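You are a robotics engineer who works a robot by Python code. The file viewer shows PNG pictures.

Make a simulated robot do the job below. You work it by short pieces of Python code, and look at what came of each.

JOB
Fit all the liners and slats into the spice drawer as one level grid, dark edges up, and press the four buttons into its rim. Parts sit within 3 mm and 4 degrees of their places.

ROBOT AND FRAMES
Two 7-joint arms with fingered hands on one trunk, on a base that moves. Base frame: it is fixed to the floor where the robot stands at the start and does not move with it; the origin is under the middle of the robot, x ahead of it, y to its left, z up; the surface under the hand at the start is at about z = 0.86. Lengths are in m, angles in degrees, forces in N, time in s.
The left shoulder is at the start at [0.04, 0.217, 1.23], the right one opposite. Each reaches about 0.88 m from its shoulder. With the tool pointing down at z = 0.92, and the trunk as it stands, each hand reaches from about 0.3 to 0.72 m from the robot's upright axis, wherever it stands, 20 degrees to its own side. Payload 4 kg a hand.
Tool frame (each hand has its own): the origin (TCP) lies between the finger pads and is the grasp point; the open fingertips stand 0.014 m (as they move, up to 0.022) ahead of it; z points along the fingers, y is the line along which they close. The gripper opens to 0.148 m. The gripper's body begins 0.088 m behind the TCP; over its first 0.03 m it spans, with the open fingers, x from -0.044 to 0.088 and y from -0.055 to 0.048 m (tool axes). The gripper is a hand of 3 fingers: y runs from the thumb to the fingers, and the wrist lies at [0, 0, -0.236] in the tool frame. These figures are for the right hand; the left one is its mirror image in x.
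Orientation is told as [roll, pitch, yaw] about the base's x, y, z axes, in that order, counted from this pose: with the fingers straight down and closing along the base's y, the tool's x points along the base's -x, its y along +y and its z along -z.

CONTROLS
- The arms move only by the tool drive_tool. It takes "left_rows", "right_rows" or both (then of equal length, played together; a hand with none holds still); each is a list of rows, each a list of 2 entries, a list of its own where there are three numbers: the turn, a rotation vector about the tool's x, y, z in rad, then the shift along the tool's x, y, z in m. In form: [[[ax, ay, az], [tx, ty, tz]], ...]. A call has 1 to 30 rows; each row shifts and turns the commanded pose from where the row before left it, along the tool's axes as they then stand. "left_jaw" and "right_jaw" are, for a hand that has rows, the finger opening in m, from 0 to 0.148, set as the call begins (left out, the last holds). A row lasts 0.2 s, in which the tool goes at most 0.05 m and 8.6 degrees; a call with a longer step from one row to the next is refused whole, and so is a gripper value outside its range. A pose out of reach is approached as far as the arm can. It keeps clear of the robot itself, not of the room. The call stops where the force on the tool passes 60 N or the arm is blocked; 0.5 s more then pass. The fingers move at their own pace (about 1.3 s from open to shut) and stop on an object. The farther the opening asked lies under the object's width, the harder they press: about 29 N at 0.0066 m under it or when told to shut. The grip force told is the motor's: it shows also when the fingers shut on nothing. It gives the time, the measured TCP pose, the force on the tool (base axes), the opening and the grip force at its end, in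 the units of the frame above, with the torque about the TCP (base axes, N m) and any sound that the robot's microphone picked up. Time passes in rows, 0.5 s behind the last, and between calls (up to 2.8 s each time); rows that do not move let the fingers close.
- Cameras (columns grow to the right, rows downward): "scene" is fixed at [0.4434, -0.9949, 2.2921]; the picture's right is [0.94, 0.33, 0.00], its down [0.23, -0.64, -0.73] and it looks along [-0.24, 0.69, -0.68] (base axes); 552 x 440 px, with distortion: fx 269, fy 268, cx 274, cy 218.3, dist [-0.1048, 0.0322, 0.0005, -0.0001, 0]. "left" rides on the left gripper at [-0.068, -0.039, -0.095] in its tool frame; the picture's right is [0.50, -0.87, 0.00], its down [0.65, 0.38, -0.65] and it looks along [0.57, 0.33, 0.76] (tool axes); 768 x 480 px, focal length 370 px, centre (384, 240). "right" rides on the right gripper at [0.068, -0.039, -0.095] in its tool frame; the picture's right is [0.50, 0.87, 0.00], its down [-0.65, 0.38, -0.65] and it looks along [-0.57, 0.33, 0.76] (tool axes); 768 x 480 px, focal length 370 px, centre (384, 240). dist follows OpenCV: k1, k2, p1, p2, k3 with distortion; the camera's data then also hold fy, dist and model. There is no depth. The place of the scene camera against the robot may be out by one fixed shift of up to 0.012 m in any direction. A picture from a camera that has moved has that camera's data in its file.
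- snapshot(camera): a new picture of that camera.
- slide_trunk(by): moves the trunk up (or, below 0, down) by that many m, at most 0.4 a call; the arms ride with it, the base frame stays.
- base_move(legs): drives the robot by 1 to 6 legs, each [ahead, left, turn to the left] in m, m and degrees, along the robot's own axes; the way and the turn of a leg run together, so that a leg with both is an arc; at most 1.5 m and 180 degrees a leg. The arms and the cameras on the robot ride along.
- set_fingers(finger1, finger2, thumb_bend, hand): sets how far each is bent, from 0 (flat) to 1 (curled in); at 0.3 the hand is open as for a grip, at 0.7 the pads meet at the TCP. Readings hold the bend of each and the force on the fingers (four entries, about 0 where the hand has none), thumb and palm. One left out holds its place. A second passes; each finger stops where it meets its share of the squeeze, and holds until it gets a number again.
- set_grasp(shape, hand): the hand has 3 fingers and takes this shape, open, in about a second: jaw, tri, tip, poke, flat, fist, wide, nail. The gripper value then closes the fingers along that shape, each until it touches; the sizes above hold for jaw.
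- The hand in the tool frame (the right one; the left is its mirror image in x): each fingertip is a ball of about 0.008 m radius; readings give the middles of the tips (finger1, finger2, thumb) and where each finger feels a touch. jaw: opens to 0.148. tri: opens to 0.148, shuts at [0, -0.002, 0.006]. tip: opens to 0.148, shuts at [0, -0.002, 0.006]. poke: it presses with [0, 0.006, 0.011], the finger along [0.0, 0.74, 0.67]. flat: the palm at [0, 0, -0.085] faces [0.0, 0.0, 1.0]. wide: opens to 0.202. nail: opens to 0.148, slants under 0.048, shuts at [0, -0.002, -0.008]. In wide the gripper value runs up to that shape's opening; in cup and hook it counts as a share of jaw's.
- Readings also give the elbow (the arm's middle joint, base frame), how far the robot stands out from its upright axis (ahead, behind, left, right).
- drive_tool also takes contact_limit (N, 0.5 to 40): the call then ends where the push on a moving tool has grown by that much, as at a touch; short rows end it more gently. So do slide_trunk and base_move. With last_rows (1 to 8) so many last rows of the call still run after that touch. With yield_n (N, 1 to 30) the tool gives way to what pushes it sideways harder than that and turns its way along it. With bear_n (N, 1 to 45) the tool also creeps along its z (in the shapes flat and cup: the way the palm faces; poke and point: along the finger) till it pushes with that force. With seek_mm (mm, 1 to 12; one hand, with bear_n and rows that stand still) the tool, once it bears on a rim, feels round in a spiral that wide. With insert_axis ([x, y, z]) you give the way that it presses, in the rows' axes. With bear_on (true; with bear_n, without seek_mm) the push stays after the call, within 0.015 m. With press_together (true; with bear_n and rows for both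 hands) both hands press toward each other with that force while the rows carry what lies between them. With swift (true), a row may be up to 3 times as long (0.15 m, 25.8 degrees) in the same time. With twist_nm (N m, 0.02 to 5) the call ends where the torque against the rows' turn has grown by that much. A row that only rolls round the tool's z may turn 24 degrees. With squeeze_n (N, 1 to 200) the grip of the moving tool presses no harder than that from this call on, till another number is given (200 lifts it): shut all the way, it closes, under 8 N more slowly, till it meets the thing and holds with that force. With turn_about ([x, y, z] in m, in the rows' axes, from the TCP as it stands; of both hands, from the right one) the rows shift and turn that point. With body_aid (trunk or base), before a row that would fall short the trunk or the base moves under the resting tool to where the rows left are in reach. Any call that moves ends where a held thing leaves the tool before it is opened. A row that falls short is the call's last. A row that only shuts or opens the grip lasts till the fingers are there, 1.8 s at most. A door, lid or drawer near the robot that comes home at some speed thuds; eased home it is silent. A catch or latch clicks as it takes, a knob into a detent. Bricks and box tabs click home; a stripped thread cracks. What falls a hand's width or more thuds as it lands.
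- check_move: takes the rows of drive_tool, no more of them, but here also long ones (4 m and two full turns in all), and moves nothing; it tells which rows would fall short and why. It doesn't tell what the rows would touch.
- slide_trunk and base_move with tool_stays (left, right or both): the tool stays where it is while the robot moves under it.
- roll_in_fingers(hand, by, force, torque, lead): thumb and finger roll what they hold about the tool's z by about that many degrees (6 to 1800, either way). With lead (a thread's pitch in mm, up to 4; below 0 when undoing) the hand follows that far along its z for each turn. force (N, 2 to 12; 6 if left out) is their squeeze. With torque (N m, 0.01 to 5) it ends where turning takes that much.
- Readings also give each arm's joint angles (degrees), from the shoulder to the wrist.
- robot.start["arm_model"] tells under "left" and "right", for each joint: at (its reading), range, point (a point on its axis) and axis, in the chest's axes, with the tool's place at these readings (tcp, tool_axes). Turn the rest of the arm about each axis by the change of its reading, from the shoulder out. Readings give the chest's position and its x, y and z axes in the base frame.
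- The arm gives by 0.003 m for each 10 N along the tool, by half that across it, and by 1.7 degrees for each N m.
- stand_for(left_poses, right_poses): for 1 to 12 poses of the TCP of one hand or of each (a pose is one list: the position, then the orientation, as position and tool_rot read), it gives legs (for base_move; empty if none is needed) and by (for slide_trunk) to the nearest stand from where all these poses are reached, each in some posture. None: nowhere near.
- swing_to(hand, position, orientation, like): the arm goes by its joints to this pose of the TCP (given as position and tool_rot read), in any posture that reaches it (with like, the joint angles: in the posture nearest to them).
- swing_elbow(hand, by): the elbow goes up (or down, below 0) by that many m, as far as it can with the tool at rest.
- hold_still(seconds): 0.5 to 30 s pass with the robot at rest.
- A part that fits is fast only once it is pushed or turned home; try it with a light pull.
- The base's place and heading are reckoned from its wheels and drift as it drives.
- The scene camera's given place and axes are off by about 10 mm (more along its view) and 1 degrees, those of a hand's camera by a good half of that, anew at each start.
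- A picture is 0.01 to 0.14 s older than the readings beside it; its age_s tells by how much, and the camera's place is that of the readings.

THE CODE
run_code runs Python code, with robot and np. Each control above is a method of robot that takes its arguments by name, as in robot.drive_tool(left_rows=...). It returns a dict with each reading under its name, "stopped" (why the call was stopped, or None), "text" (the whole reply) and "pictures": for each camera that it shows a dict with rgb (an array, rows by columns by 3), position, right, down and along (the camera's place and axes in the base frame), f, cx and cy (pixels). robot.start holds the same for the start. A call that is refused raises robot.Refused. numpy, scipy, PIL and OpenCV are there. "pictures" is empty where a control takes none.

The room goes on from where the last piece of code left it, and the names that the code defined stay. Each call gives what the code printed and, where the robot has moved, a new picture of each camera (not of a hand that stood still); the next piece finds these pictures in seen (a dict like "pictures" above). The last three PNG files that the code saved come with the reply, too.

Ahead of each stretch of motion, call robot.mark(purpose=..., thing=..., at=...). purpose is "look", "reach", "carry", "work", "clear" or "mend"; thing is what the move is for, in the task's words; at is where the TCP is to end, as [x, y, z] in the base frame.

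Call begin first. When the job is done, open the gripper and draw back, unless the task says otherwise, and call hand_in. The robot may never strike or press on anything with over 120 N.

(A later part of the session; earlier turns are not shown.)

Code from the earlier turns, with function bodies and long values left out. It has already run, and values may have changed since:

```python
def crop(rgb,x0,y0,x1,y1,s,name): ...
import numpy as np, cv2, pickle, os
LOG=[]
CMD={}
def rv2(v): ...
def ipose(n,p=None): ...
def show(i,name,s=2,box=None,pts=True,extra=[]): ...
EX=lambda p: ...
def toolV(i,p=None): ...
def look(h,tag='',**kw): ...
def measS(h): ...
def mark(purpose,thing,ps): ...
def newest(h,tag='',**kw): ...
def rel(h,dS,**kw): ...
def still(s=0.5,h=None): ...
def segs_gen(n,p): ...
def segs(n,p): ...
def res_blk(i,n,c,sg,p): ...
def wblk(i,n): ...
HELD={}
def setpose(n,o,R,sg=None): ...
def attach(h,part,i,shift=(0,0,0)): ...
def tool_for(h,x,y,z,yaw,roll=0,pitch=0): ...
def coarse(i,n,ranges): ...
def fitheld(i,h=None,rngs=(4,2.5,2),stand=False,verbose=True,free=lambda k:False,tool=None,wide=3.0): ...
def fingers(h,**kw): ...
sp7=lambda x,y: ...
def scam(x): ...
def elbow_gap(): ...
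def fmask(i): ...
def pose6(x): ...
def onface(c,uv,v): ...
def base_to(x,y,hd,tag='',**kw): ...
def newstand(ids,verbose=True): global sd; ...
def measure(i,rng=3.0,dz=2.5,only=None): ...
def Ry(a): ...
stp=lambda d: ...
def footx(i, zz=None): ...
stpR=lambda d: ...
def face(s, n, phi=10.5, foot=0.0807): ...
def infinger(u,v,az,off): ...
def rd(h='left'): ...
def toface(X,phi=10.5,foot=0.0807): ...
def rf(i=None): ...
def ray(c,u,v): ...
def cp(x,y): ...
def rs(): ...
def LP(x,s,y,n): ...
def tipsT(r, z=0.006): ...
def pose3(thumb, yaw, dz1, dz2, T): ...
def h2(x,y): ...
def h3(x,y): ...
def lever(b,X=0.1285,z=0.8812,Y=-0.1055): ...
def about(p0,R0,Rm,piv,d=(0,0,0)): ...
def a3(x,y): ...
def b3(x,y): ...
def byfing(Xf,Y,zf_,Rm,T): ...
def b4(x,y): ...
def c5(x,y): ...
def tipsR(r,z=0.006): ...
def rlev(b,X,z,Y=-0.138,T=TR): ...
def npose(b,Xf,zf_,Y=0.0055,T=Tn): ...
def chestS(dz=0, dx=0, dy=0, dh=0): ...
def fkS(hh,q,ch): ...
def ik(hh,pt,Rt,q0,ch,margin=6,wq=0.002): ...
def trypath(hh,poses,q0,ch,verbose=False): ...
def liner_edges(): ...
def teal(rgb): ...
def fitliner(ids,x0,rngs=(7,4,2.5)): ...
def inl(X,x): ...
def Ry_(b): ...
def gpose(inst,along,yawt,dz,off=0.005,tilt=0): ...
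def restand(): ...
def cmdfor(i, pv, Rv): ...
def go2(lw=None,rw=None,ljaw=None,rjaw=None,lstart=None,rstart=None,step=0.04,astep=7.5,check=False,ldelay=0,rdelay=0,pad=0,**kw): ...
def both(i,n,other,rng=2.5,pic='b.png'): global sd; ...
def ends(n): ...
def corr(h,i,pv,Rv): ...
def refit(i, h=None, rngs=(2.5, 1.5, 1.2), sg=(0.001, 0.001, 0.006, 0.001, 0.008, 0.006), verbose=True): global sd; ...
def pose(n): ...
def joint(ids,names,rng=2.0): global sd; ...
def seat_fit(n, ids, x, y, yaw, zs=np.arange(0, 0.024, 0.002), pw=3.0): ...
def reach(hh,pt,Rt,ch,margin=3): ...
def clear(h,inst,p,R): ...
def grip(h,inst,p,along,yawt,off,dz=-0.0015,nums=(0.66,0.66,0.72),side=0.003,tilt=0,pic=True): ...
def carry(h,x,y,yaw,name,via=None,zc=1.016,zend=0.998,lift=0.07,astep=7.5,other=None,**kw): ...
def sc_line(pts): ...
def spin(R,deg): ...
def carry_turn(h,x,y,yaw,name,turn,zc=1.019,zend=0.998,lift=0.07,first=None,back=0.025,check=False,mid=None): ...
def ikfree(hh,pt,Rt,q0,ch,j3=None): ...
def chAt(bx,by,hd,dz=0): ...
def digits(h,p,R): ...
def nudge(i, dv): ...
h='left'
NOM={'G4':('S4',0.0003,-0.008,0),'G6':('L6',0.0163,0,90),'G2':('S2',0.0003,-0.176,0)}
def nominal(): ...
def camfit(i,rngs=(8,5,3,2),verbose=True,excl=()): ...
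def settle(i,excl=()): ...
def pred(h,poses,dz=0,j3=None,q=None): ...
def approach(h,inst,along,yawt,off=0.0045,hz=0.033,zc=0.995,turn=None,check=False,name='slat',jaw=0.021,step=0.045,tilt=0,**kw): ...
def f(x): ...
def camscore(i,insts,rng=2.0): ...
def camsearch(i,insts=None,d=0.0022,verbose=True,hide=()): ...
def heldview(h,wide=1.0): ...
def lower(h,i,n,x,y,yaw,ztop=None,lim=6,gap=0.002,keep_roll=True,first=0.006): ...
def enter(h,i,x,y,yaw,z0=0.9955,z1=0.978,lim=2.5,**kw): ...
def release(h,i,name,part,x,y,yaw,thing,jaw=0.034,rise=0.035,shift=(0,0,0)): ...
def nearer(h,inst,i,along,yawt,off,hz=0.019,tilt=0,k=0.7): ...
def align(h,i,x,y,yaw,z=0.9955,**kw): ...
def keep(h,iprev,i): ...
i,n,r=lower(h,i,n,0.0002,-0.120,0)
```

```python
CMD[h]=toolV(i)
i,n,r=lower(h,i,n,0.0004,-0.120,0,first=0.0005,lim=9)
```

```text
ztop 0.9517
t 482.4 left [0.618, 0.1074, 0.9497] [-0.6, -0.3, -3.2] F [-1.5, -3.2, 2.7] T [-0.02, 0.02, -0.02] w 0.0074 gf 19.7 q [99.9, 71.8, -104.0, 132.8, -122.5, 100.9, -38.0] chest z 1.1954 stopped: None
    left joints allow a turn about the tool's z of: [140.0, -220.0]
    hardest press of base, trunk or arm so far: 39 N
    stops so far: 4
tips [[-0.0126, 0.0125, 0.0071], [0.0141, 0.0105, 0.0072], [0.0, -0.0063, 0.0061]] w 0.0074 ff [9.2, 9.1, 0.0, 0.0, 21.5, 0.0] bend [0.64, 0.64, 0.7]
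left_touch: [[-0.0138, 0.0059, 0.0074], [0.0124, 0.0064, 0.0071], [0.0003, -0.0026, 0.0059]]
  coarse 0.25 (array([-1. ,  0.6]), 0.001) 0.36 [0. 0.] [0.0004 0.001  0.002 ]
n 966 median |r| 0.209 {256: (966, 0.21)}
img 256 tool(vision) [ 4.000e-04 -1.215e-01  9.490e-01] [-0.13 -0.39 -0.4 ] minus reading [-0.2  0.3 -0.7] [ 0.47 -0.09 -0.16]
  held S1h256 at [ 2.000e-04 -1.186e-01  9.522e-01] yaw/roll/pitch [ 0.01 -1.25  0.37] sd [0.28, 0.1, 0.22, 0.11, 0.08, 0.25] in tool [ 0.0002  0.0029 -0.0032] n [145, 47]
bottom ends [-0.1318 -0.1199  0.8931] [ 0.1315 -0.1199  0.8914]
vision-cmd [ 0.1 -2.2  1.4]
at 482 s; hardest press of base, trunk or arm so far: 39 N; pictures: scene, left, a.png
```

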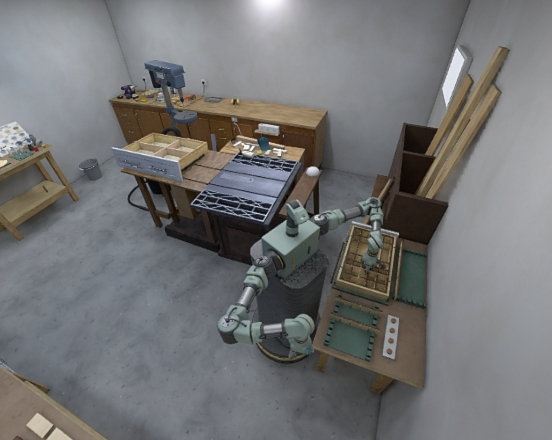

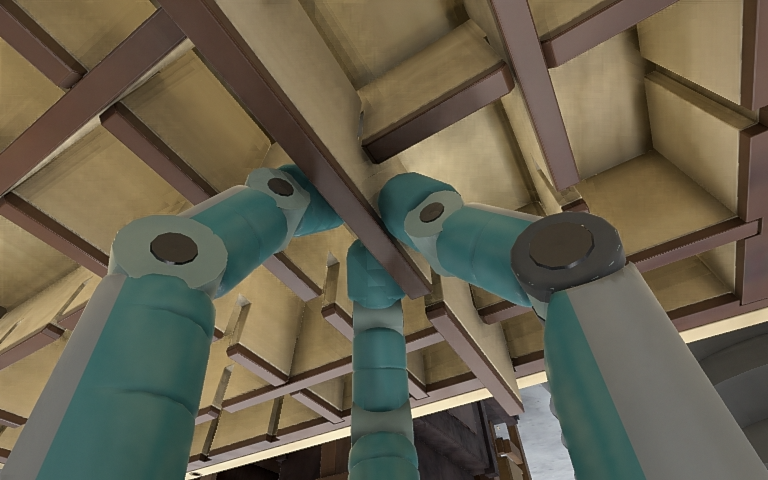

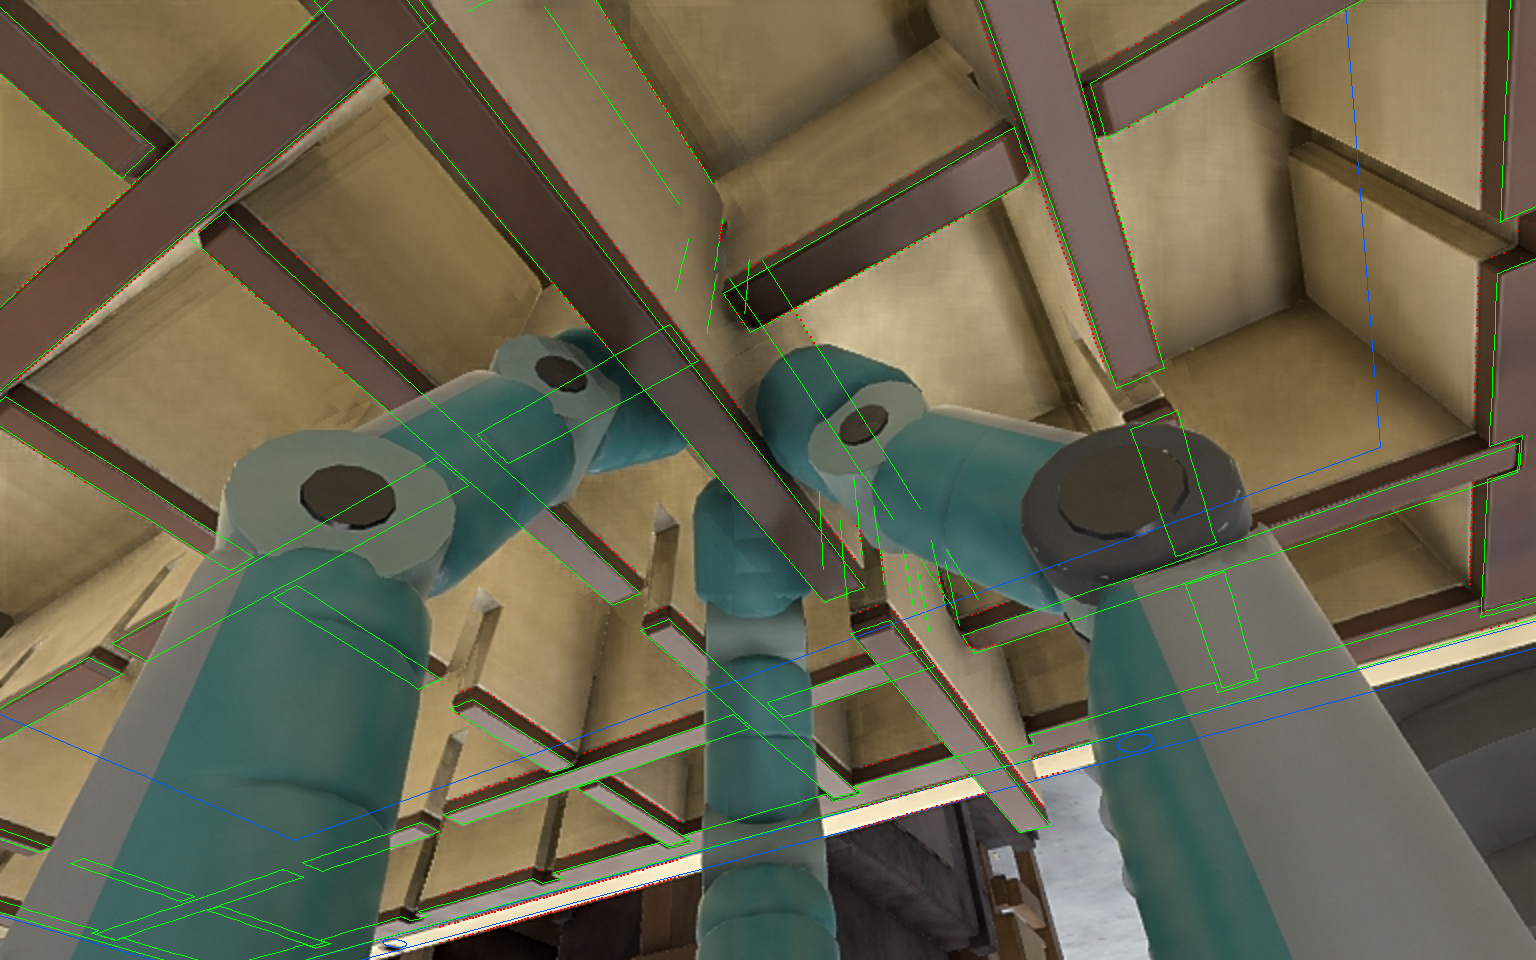

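```python
i=release(h,i,'G1','S1',0.0003,-0.120,0,'short slat')
```

```text
t 484.8 left [0.6188, 0.1088, 0.9825] [-0.6, -0.4, -3.1] F [0.2, -1.0, -0.3] T [-0.03, -0.02, 0.03] w 0.0343 gf 0.1 q [104.4, 71.8, -101.8, 132.5, -119.5, 106.3, -41.0] chest z 1.1945 stopped: None
    left joints allow a turn about the tool's z of: [130.0, -220.0]
    hardest press of base, trunk or arm so far: 39 N
    stops so far: 4
[]
scores [1024, 1013, 1013, 950, 910, 811, 790, 786, 570, 368]
n 999 median |r| 0.225 {257: (999, 0.22)}
img 257 tool(vision) [ 0.0018 -0.1201  0.9825] [-0.37 -0.15 -0.09] minus reading [ 0.4  0.2 -0. ] [0.23 0.25 0.05]
G1 [ 3.000e-04 -1.200e-01  9.323e-01] yaw/roll/pitch [ 0.15 -0.    0.66]
  end heights over flush mm [ 2.6 -0.4] coarse 0.002 0.0
at 485 s; hardest press of base, trunk or arm so far: 39 N; pictures: scene, left, a.png
```

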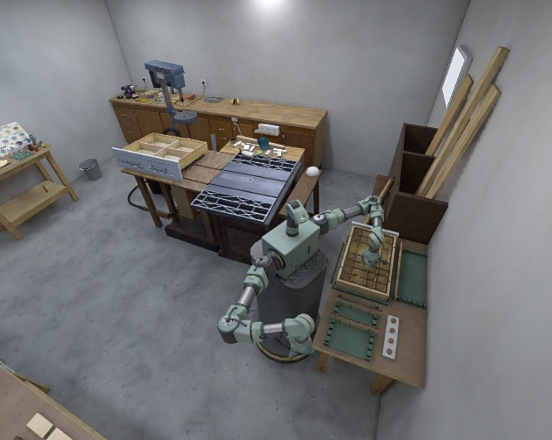

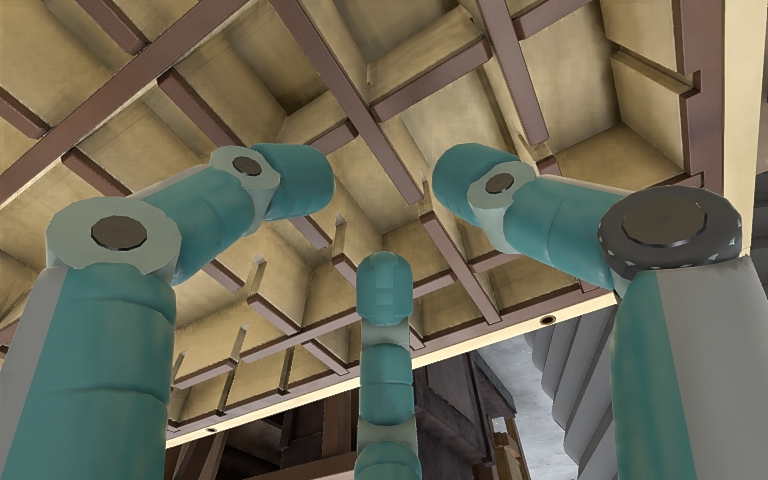

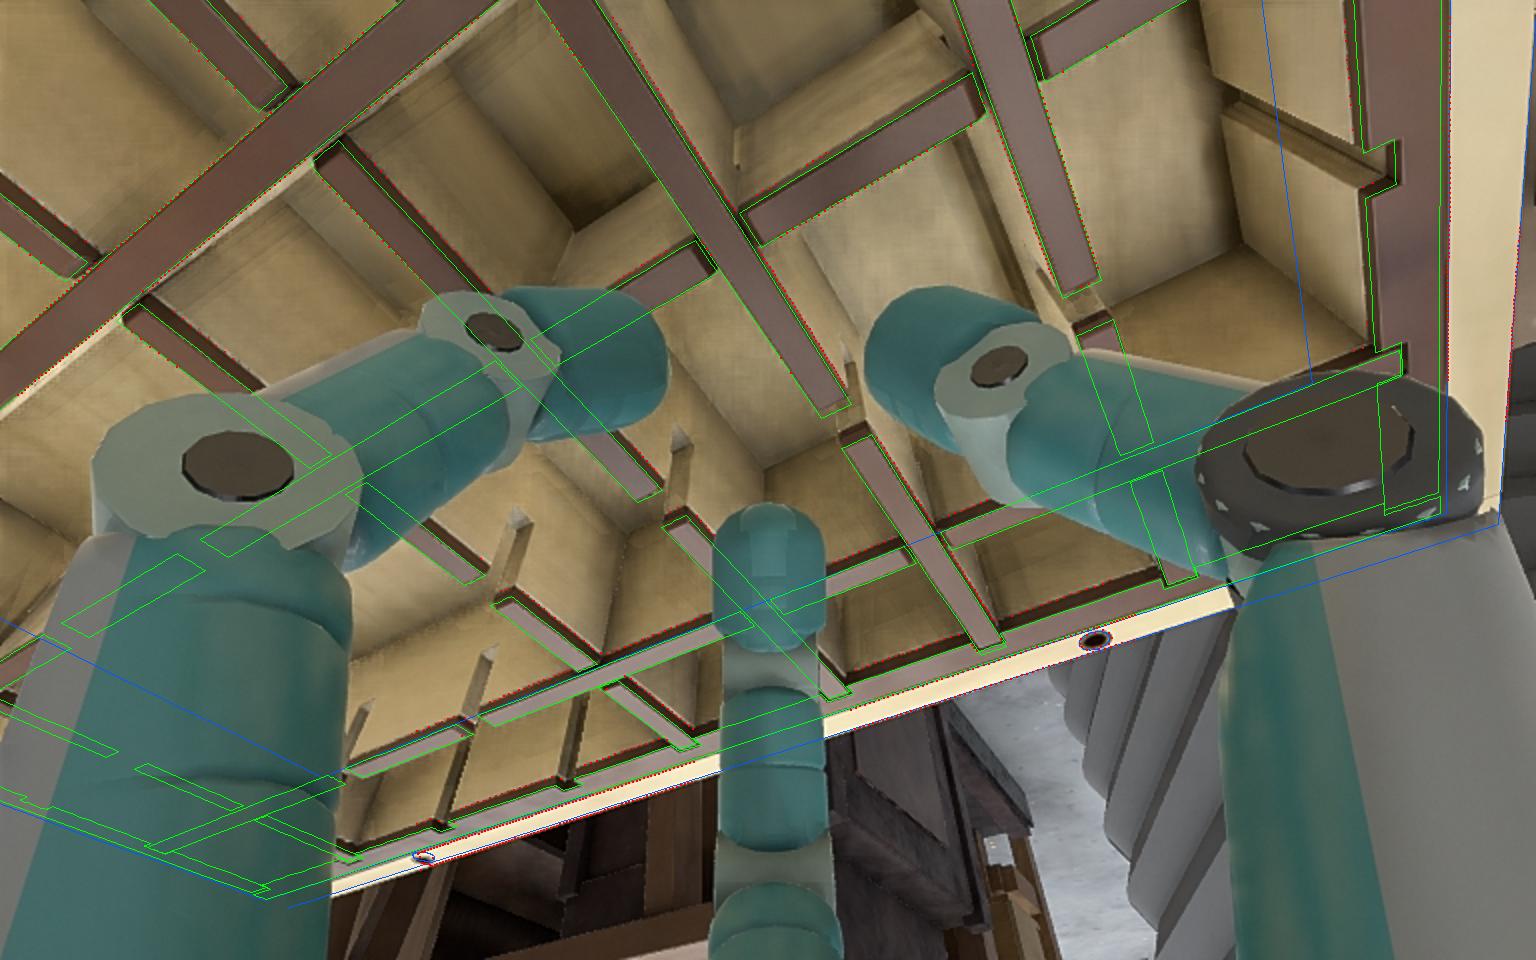

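```python
NOM['G1']=('S1',0.0003,-0.120,0); nominal()
crop(LOG[i]['rgb'],380,180,620,380,6,'b.png'); show(i,'a.png',6,box=(380,180,620,380))
```

```text
at 485 s; hardest press of base, trunk or arm so far: 39 N; pictures: b.png, a.png
```

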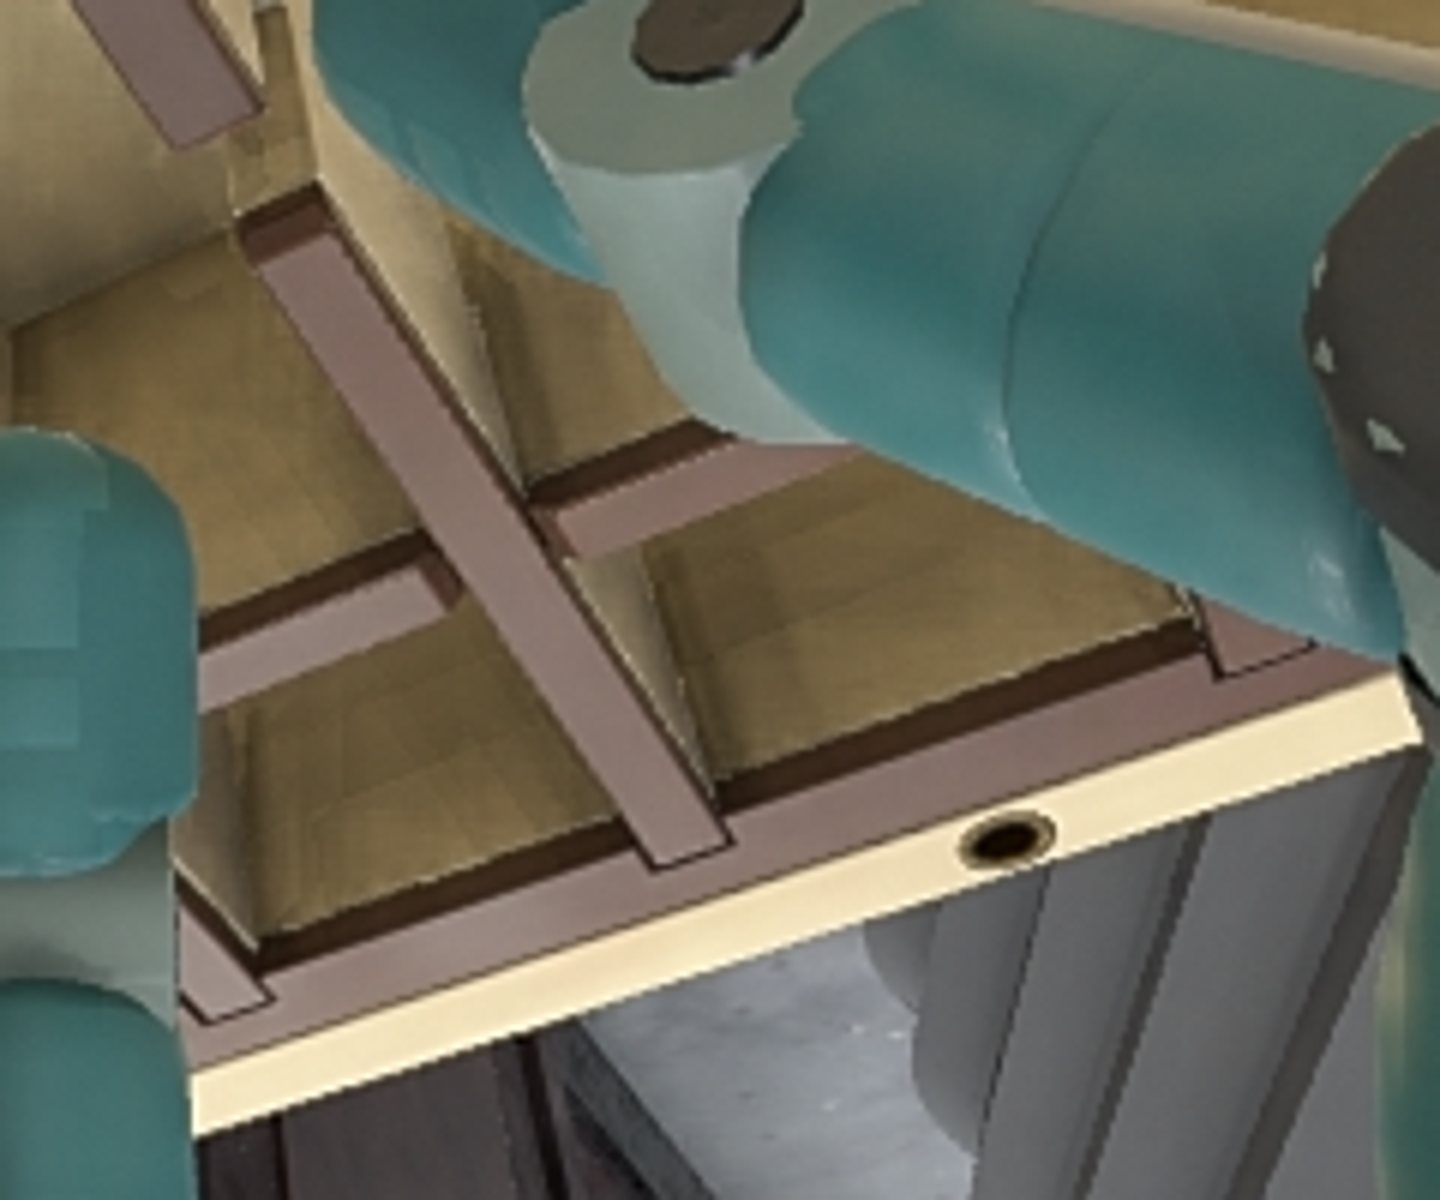

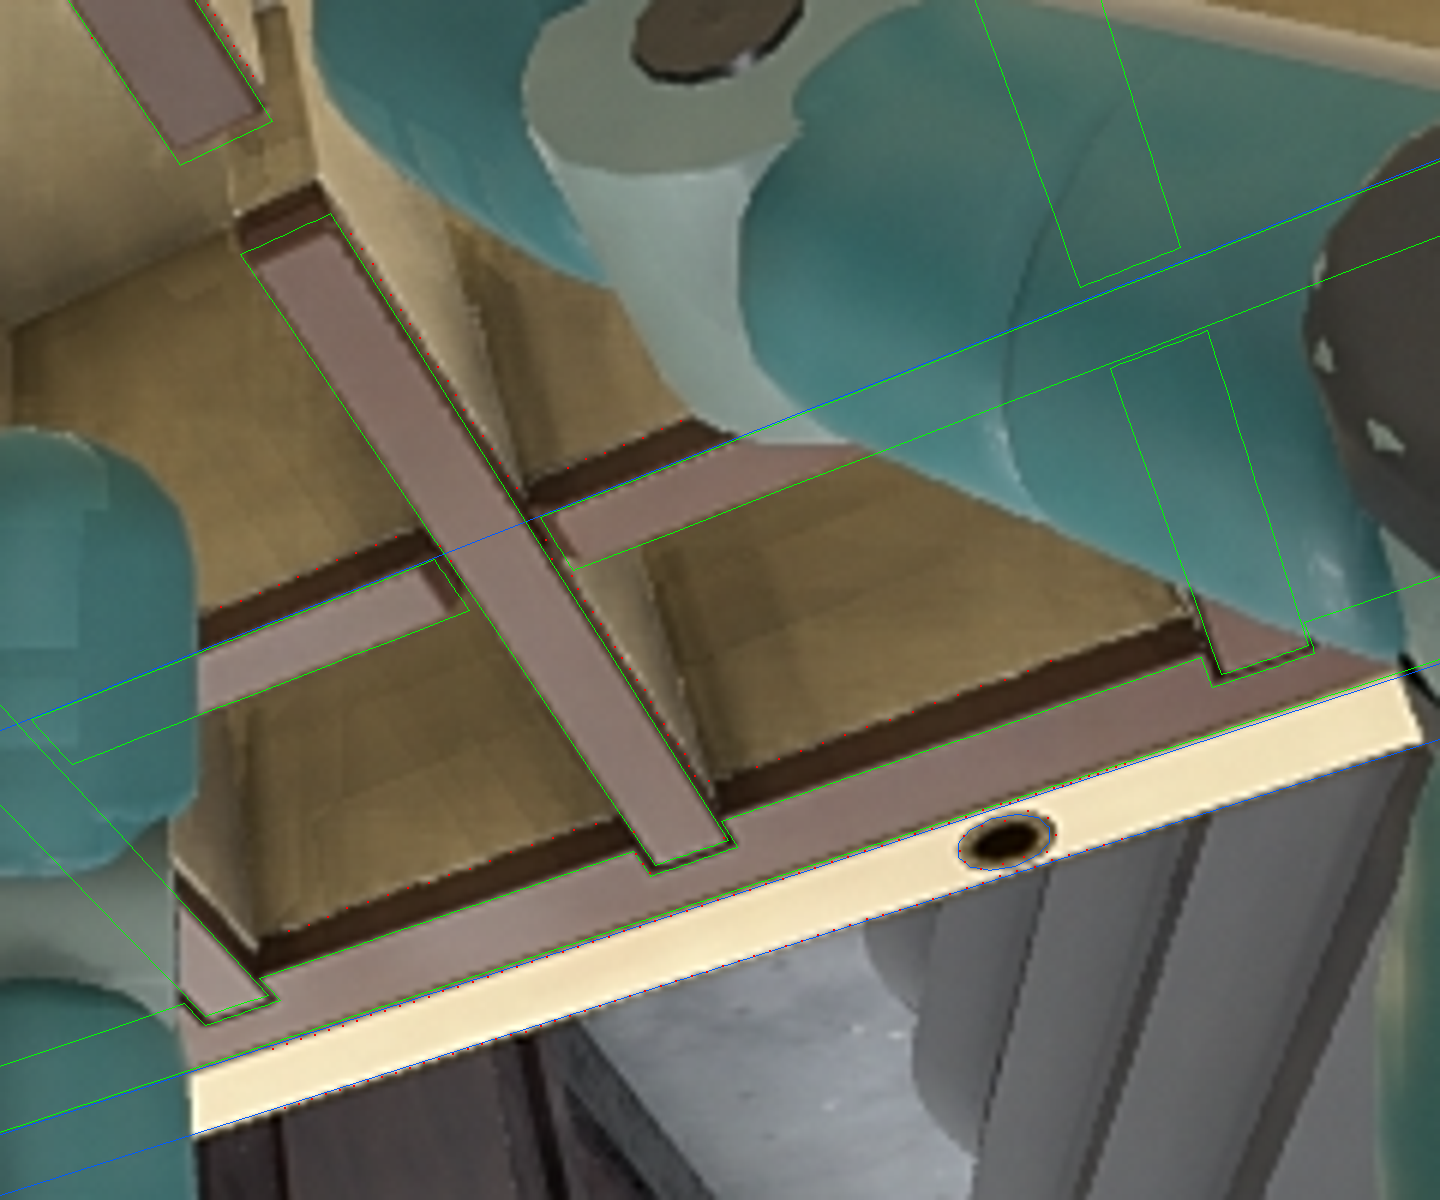

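```python
CMD[h]=(toolV(i)[0],CMD[h][1])
r=approach(h,'S5',0,0,name='short slat',jaw=0.022)
i,p,R=look(h,rngs=(10,6,3,2)); p,R=camsearch(i); clear(h,'S5',p,R); show(i,'a.png',2); print('vision-cmd',np.round((p-CMD[h][0])*1e3,1))
```

```text
t 487.9 left [0.5974, -0.2292, 0.9611] [-0.5, -0.4, -3.1] F [0.4, -0.6, -1.0] T [-0.02, -0.01, 0.01] w 0.0218 gf 0.1 q [94.6, 15.5, -96.2, 97.2, -118.2, 101.2, -17.5] chest z 1.1967 stopped: None
    left joints allow a turn about the tool's z of: [160.0, -220.0]
    hardest press of base, trunk or arm so far: 39 N
    stops so far: 4
n 364 median |r| 0.160 {258: (364, 0.16)}
img 258 tool(vision) [-0.0016 -0.4582  0.9606] [-0.47 -0.44 -0.25] minus reading [ 1.   0.8 -0.5] [ 0.03 -0.04 -0.1 ]
scores [376, 376, 376, 376, 376, 376, 375, 352, 349, 278]
n 366 median |r| 0.165 {258: (366, 0.16)}
img 258 tool(vision) [-0.0016 -0.4582  0.9606] [-0.47 -0.44 -0.24] minus reading [ 1.   0.8 -0.5] [ 0.03 -0.04 -0.1 ]
  tip along -14.0  gap 2.1  height 29.4
  tip along 18.3  gap 2.1  height 29.5
  tip along 2.3  gap 1.0  height 30.1
vision-cmd [-1.7  0.9  2.9]
at 488 s; hardest press of base, trunk or arm so far: 39 N; pictures: scene, left, a.png
```

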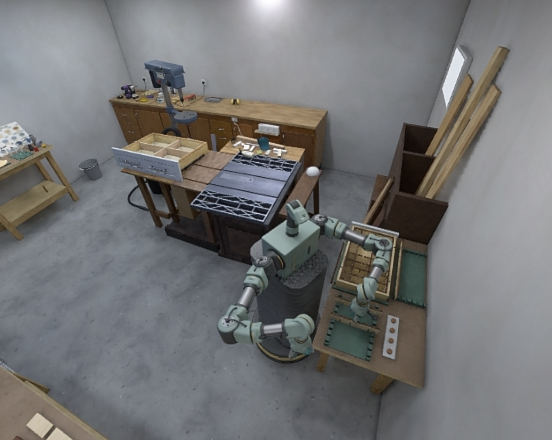

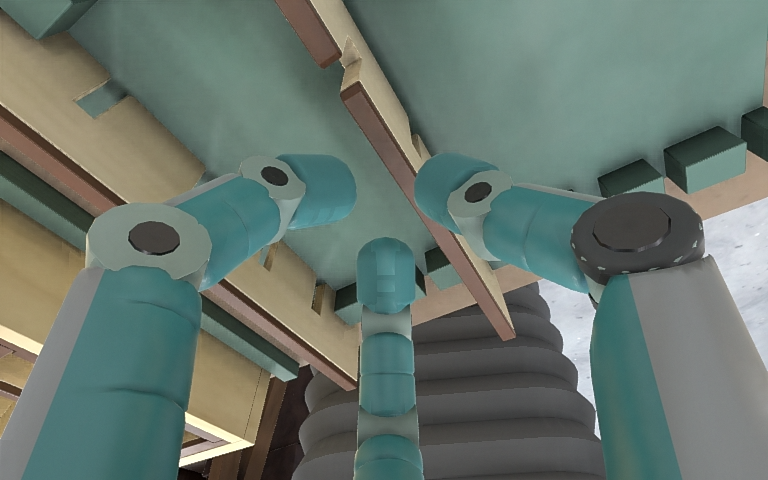

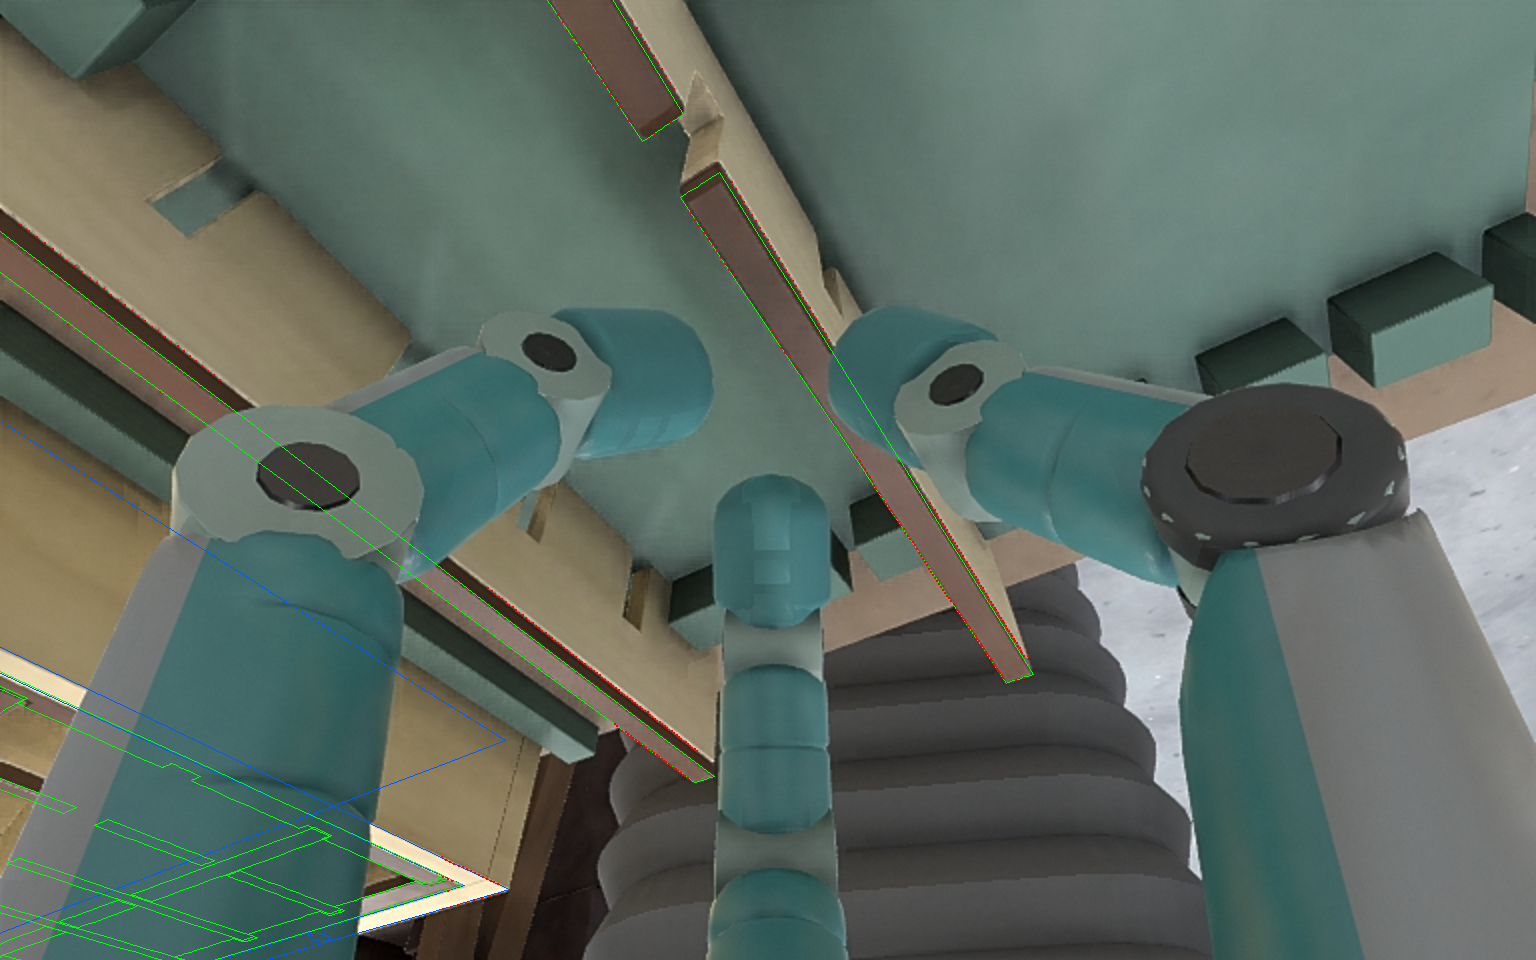

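```python
res=grip(h,'S5',p,0.0,0,0.0045,dz=-0.0025,side=0.0045); print(res)
if res:
    i,n=res
    r=carry_turn(h,0.0003,0.112,0,'short slat',180,check=True)
```

```text
t 490.4 left [0.6008, -0.2343, 0.9224] [-0.5, -0.3, -3.1] F [-0.1, 0.6, -0.5] T [0.0, 0.04, 0.0] w 0.0218 gf 0.0 q [90.8, 14.6, -98.0, 95.3, -120.5, 98.1, -16.7] chest z 1.1967 stopped: None
    left joints allow a turn about the tool's z of: [160.0, -210.0]
    hardest press of base, trunk or arm so far: 39 N
    stops so far: 4
tips [[-0.0156, 0.0087, 0.0065], [0.0167, 0.0086, 0.0062], [0.0006, -0.0183, 0.0059]] w 0.0218 ff [0.0, 0.1, 0.1, 0.1, 0.0, 0.2] bend [0.64, 0.64, 0.64]
t 491.4 left [0.6008, -0.2345, 0.9226] [-0.5, -0.3, -3.2] F [-0.1, 0.0, -0.3] T [0.02, -0.03, 0.0] w 0.0076 gf 21.2 q [90.9, 14.6, -98.0, 95.3, -120.6, 98.1, -16.7] chest z 1.1967 stopped: None
    hardest press of base, trunk or arm so far: 39 N
    stops so far: 4
   tips [[-0.0144, 0.0116, 0.0069], [0.0136, 0.0121, 0.0067], [0.0004, -0.006, 0.0061]] ff [10.7, 10.8, 0.0, 0.0, 21.6, 0.0] bend [0.64, 0.64, 0.7] [[-0.014, 0.0061, 0.0071], [0.0141, 0.0058, 0.0062], [0.0, -0.0021, 0.0061]]
  coarse 0.6 (array([ 0.25, -0.3 ]), -0.001) 0.61 [0. 0.] [0.0004 0.     0.    ]
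n 440 median |r| 0.105 {259: (440, 0.1)}
img 259 tool(vision) [ 0.0013 -0.4642  0.9239] [-0.55 -0.43 -0.19] minus reading [ 0.2 -0.1  1.3] [-0.05 -0.13  0.05]
  held S5h259 at [ 2.000e-04 -4.608e-01  9.254e-01] yaw/roll/pitch [-1.7992e+02  4.1300e+00 -1.7000e-01] sd [0.7, 0.57, 0.46, 0.09, 0.14, 0.12] in tool [ 0.001   0.0034 -0.0016] n [247, 75]
(259, 'S5h259')
28 every row is in reach
left fingertips at the last pose, as now bent (base frame): [[0.612, 0.332, 0.989], [0.64, 0.332, 0.989], [0.627, 0.349, 0.989]]
at 491 s; hardest press of base, trunk or arm so far: 39 N; pictures: scene, left, a.png
```

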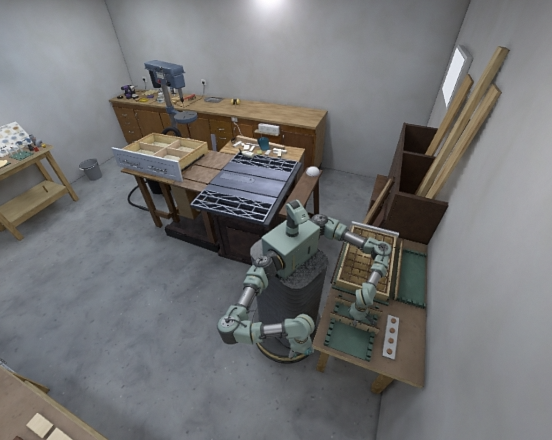

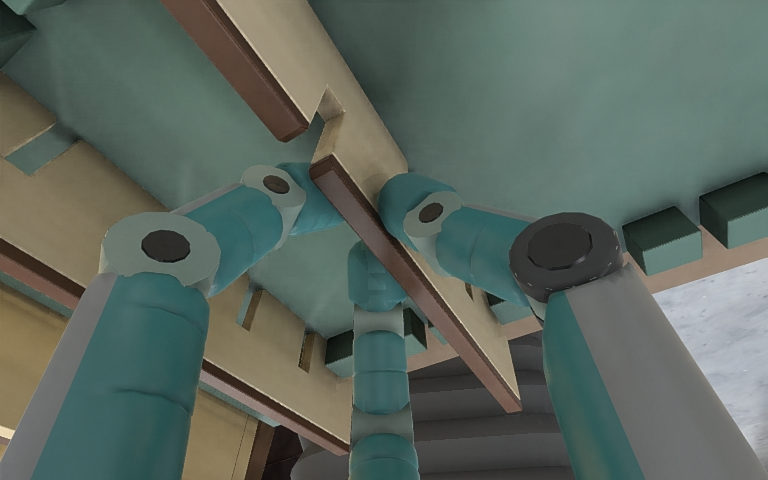

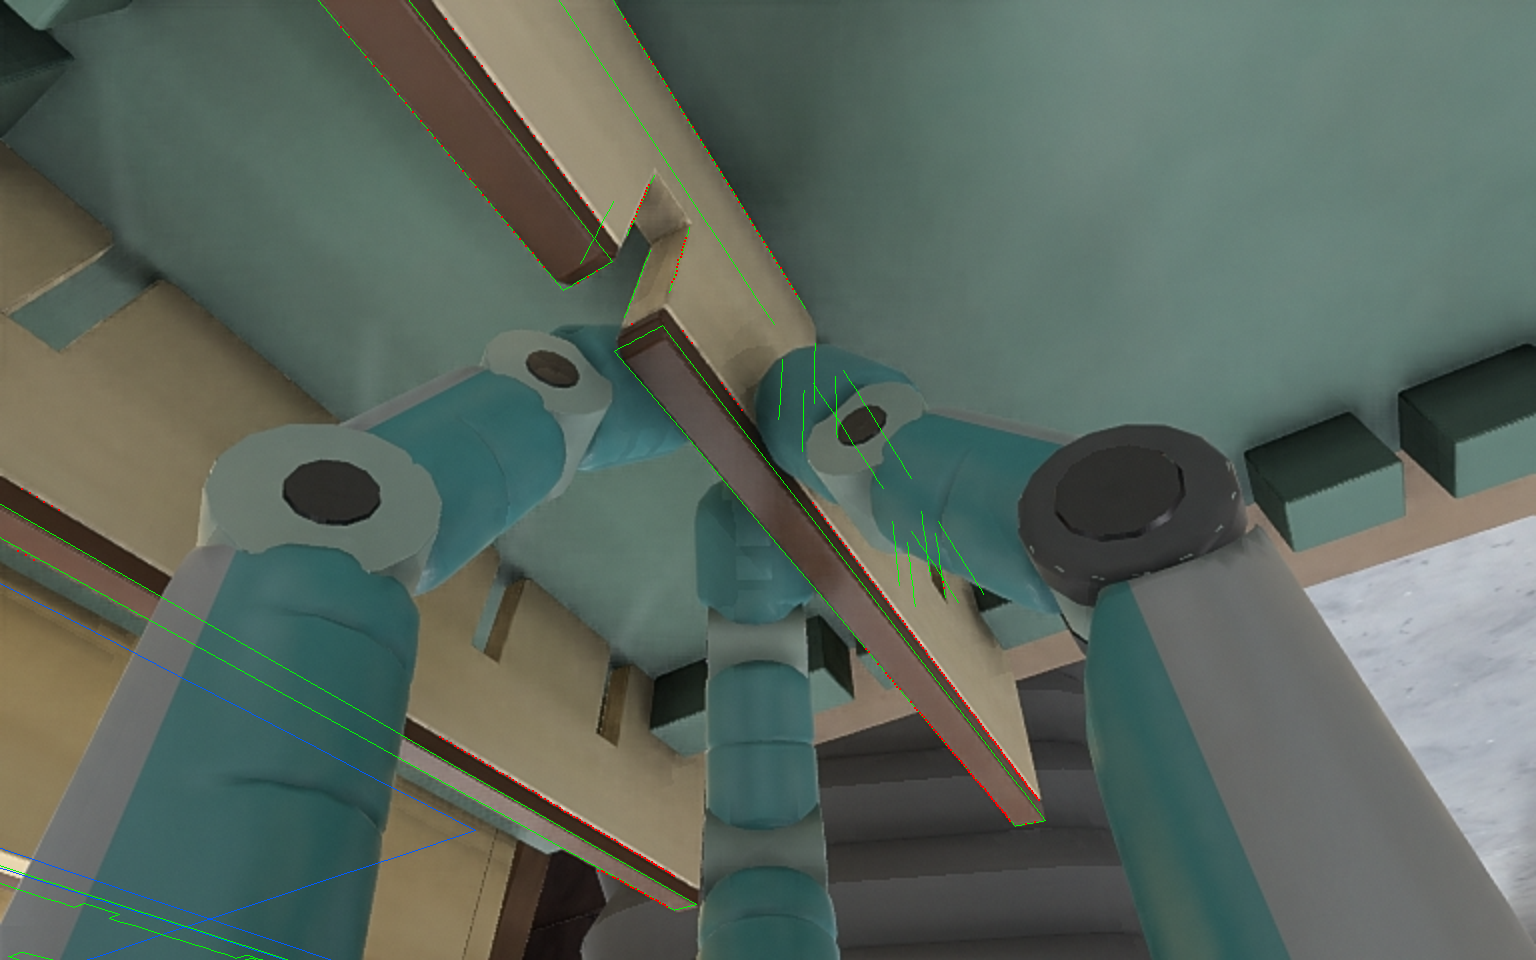

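```python
part,d,Q=HELD[h]; Q0=np.round(Q); HELD[h]=(part,np.array([d[0],0.0008,-0.0022]),Q0@rv2([np.radians(0.8),0,0]))
print(np.round(Q,3))
i,n=carry_turn(h,0.0003,0.112,0,'short slat',180); camsearch(i); n=fitheld(i,wide=1.5); ends(n); show(i,'a.png',2); print('vision-cmd',np.round((toolV(i)[0]-CMD[h][0])*1e3,1))
```

```text
[[ 1.    -0.005 -0.01 ]
 [-0.005 -0.998  0.062]
 [-0.01  -0.062 -0.998]]
t 498.3 left [0.6264, 0.3423, 0.9941] [1.2, 0.5, 177.0] F [0.1, 0.2, -1.2] T [0.02, -0.02, 0.01] w 0.0074 gf 23.3 q [90.8, 105.0, -82.8, 118.0, -125.6, 118.1, 86.2] chest z 1.1928 stopped: None
    left joints allow a turn about the tool's z of: [260.0, -90.0]
    hardest press of base, trunk or arm so far: 39 N
    stops so far: 4
tips [[-0.0131, 0.0112, 0.0063], [0.0143, 0.0098, 0.0065], [0.0006, -0.0068, 0.0064]] w 0.0074 ff [11.7, 11.3, 0.0, 0.1, 22.8, 0.1] bend [0.65, 0.65, 0.7]
left_touch: [[-0.0138, 0.0061, 0.0069], [0.0147, 0.0047, 0.0055], [0.0003, -0.0031, 0.0055]]
  coarse 0.6 (array([ 1. , -1.4]), -0.001) 0.63 [0.2 0. ] [-0.0004 -0.001   0.    ]
n 1456 median |r| 0.294 {260: (1456, 0.29)}
img 260 tool(vision) [-0.001   0.1136  0.9941] [  1.3    0.35 179.76] minus reading [ 2.2  0.4 -0. ] [ 0.1  -0.15 -0.2 ]
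  held S5h260 at [1.000e-04 1.115e-01 9.957e-01] yaw/roll/pitch [ 0.75  0.72 -1.65] sd [0.11, 0.14, 0.27, 0.06, 0.12, 0.11] in tool [ 0.0011  0.0021 -0.0016] n [265, 71]
bottom ends [-0.1298  0.1106  0.932 ] [0.1334 0.114  0.9396]
scores [1204, 1203, 1189, 1140, 1140, 1008, 929, 926, 871, 512]
n 1148 median |r| 0.415 {260: (1148, 0.42)}
img 260 tool(vision) [-0.001   0.1136  0.9941] [  1.3    0.34 179.76] minus reading [ 2.2  0.4 -0. ] [ 0.1  -0.16 -0.2 ]
  coarse 0.63 (array([0. , 0.1]), 0) 0.63 [ 0.2 -0.3] [-0.0004 -0.001   0.    ]
n 1478 median |r| 0.301 {260: (1478, 0.3)}
img 260 tool(vision) [-0.001   0.1136  0.9941] [  1.3    0.35 179.76] minus reading [ 2.2  0.4 -0. ] [ 0.1  -0.15 -0.19]
  held S5h260 at [-3.000e-04  1.114e-01  9.954e-01] yaw/roll/pitch [ 0.87  0.89 -1.87] sd [0.11, 0.13, 0.26, 0.05, 0.11, 0.1] in tool [ 0.0007  0.0022 -0.0013] n [262, 71]
bottom ends [-0.1299  0.1104  0.9312] [0.1333 0.1143 0.9398]
vision-cmd [-0.2  0.9 -1.7]
at 498 s; hardest press of base, trunk or arm so far: 39 N; pictures: scene, left, a.png
```

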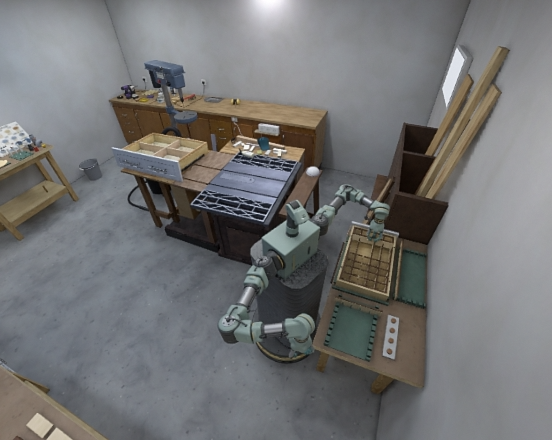

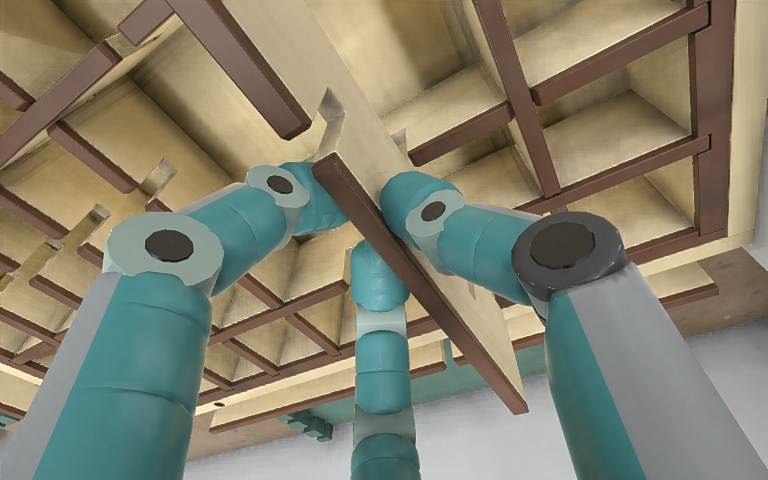

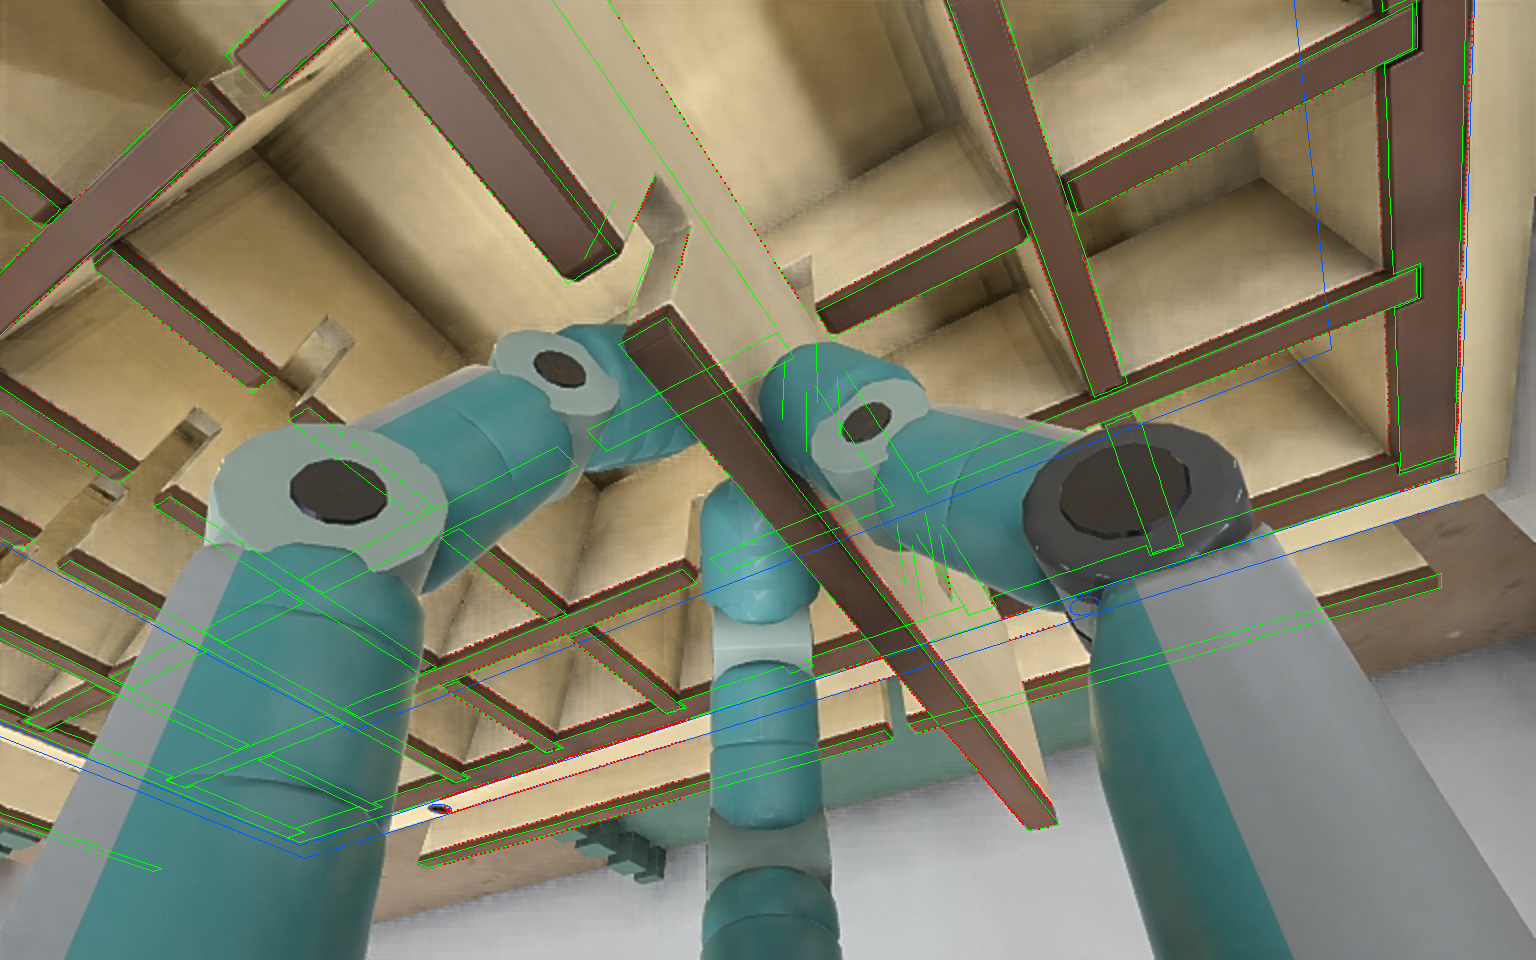

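```python
i,n,r=enter(h,i,0.0003,0.112,0,z0=0.9950)
```

```text
t 500.4 left [0.6275, 0.3411, 0.9768] [2.1, -1.5, 176.0] F [-0.1, 0.2, -1.1] T [-0.04, 0.01, 0.03] w 0.0074 gf 22.5 q [89.7, 104.3, -85.6, 116.1, -123.6, 114.7, 85.8] chest z 1.1928 stopped: None
    left joints allow a turn about the tool's z of: [260.0, -90.0]
    hardest press of base, trunk or arm so far: 39 N
    stops so far: 4
tips [[-0.0131, 0.0112, 0.0063], [0.0143, 0.0098, 0.0065], [0.0006, -0.0068, 0.0064]] w 0.0074 ff [11.7, 11.3, 0.1, 0.1, 23.0, 0.0] bend [0.65, 0.65, 0.7]
left_touch: [[-0.0138, 0.0062, 0.0069], [0.0143, 0.0048, 0.0055], [0.0005, -0.0033, 0.0063]]
  coarse 0.6 (array([0. , 0.1]), 0) 0.6 [ 0.2 -0.3] [0. 0. 0.]
n 1360 median |r| 0.264 {261: (1360, 0.26)}
img 261 tool(vision) [-5.000e-04  1.134e-01  9.761e-01] [  2.1   -1.66 178.79] minus reading [ 1.5  1.3 -0.7] [ 0.   -0.16 -0.17]
  held S5h261 at [2.000e-04 1.113e-01 9.775e-01] yaw/roll/pitch [-0.08  0.11  0.12] sd [0.1, 0.14, 0.26, 0.06, 0.12, 0.1] in tool [ 0.0007  0.0022 -0.0013] n [263, 66]
bottom ends [-0.1316  0.1116  0.9178] [0.1318 0.1112 0.9172]
vision-cmd [-0.3  0.1 -2.2]
at 500 s; hardest press of base, trunk or arm so far: 39 N; pictures: scene, left, a.png
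```

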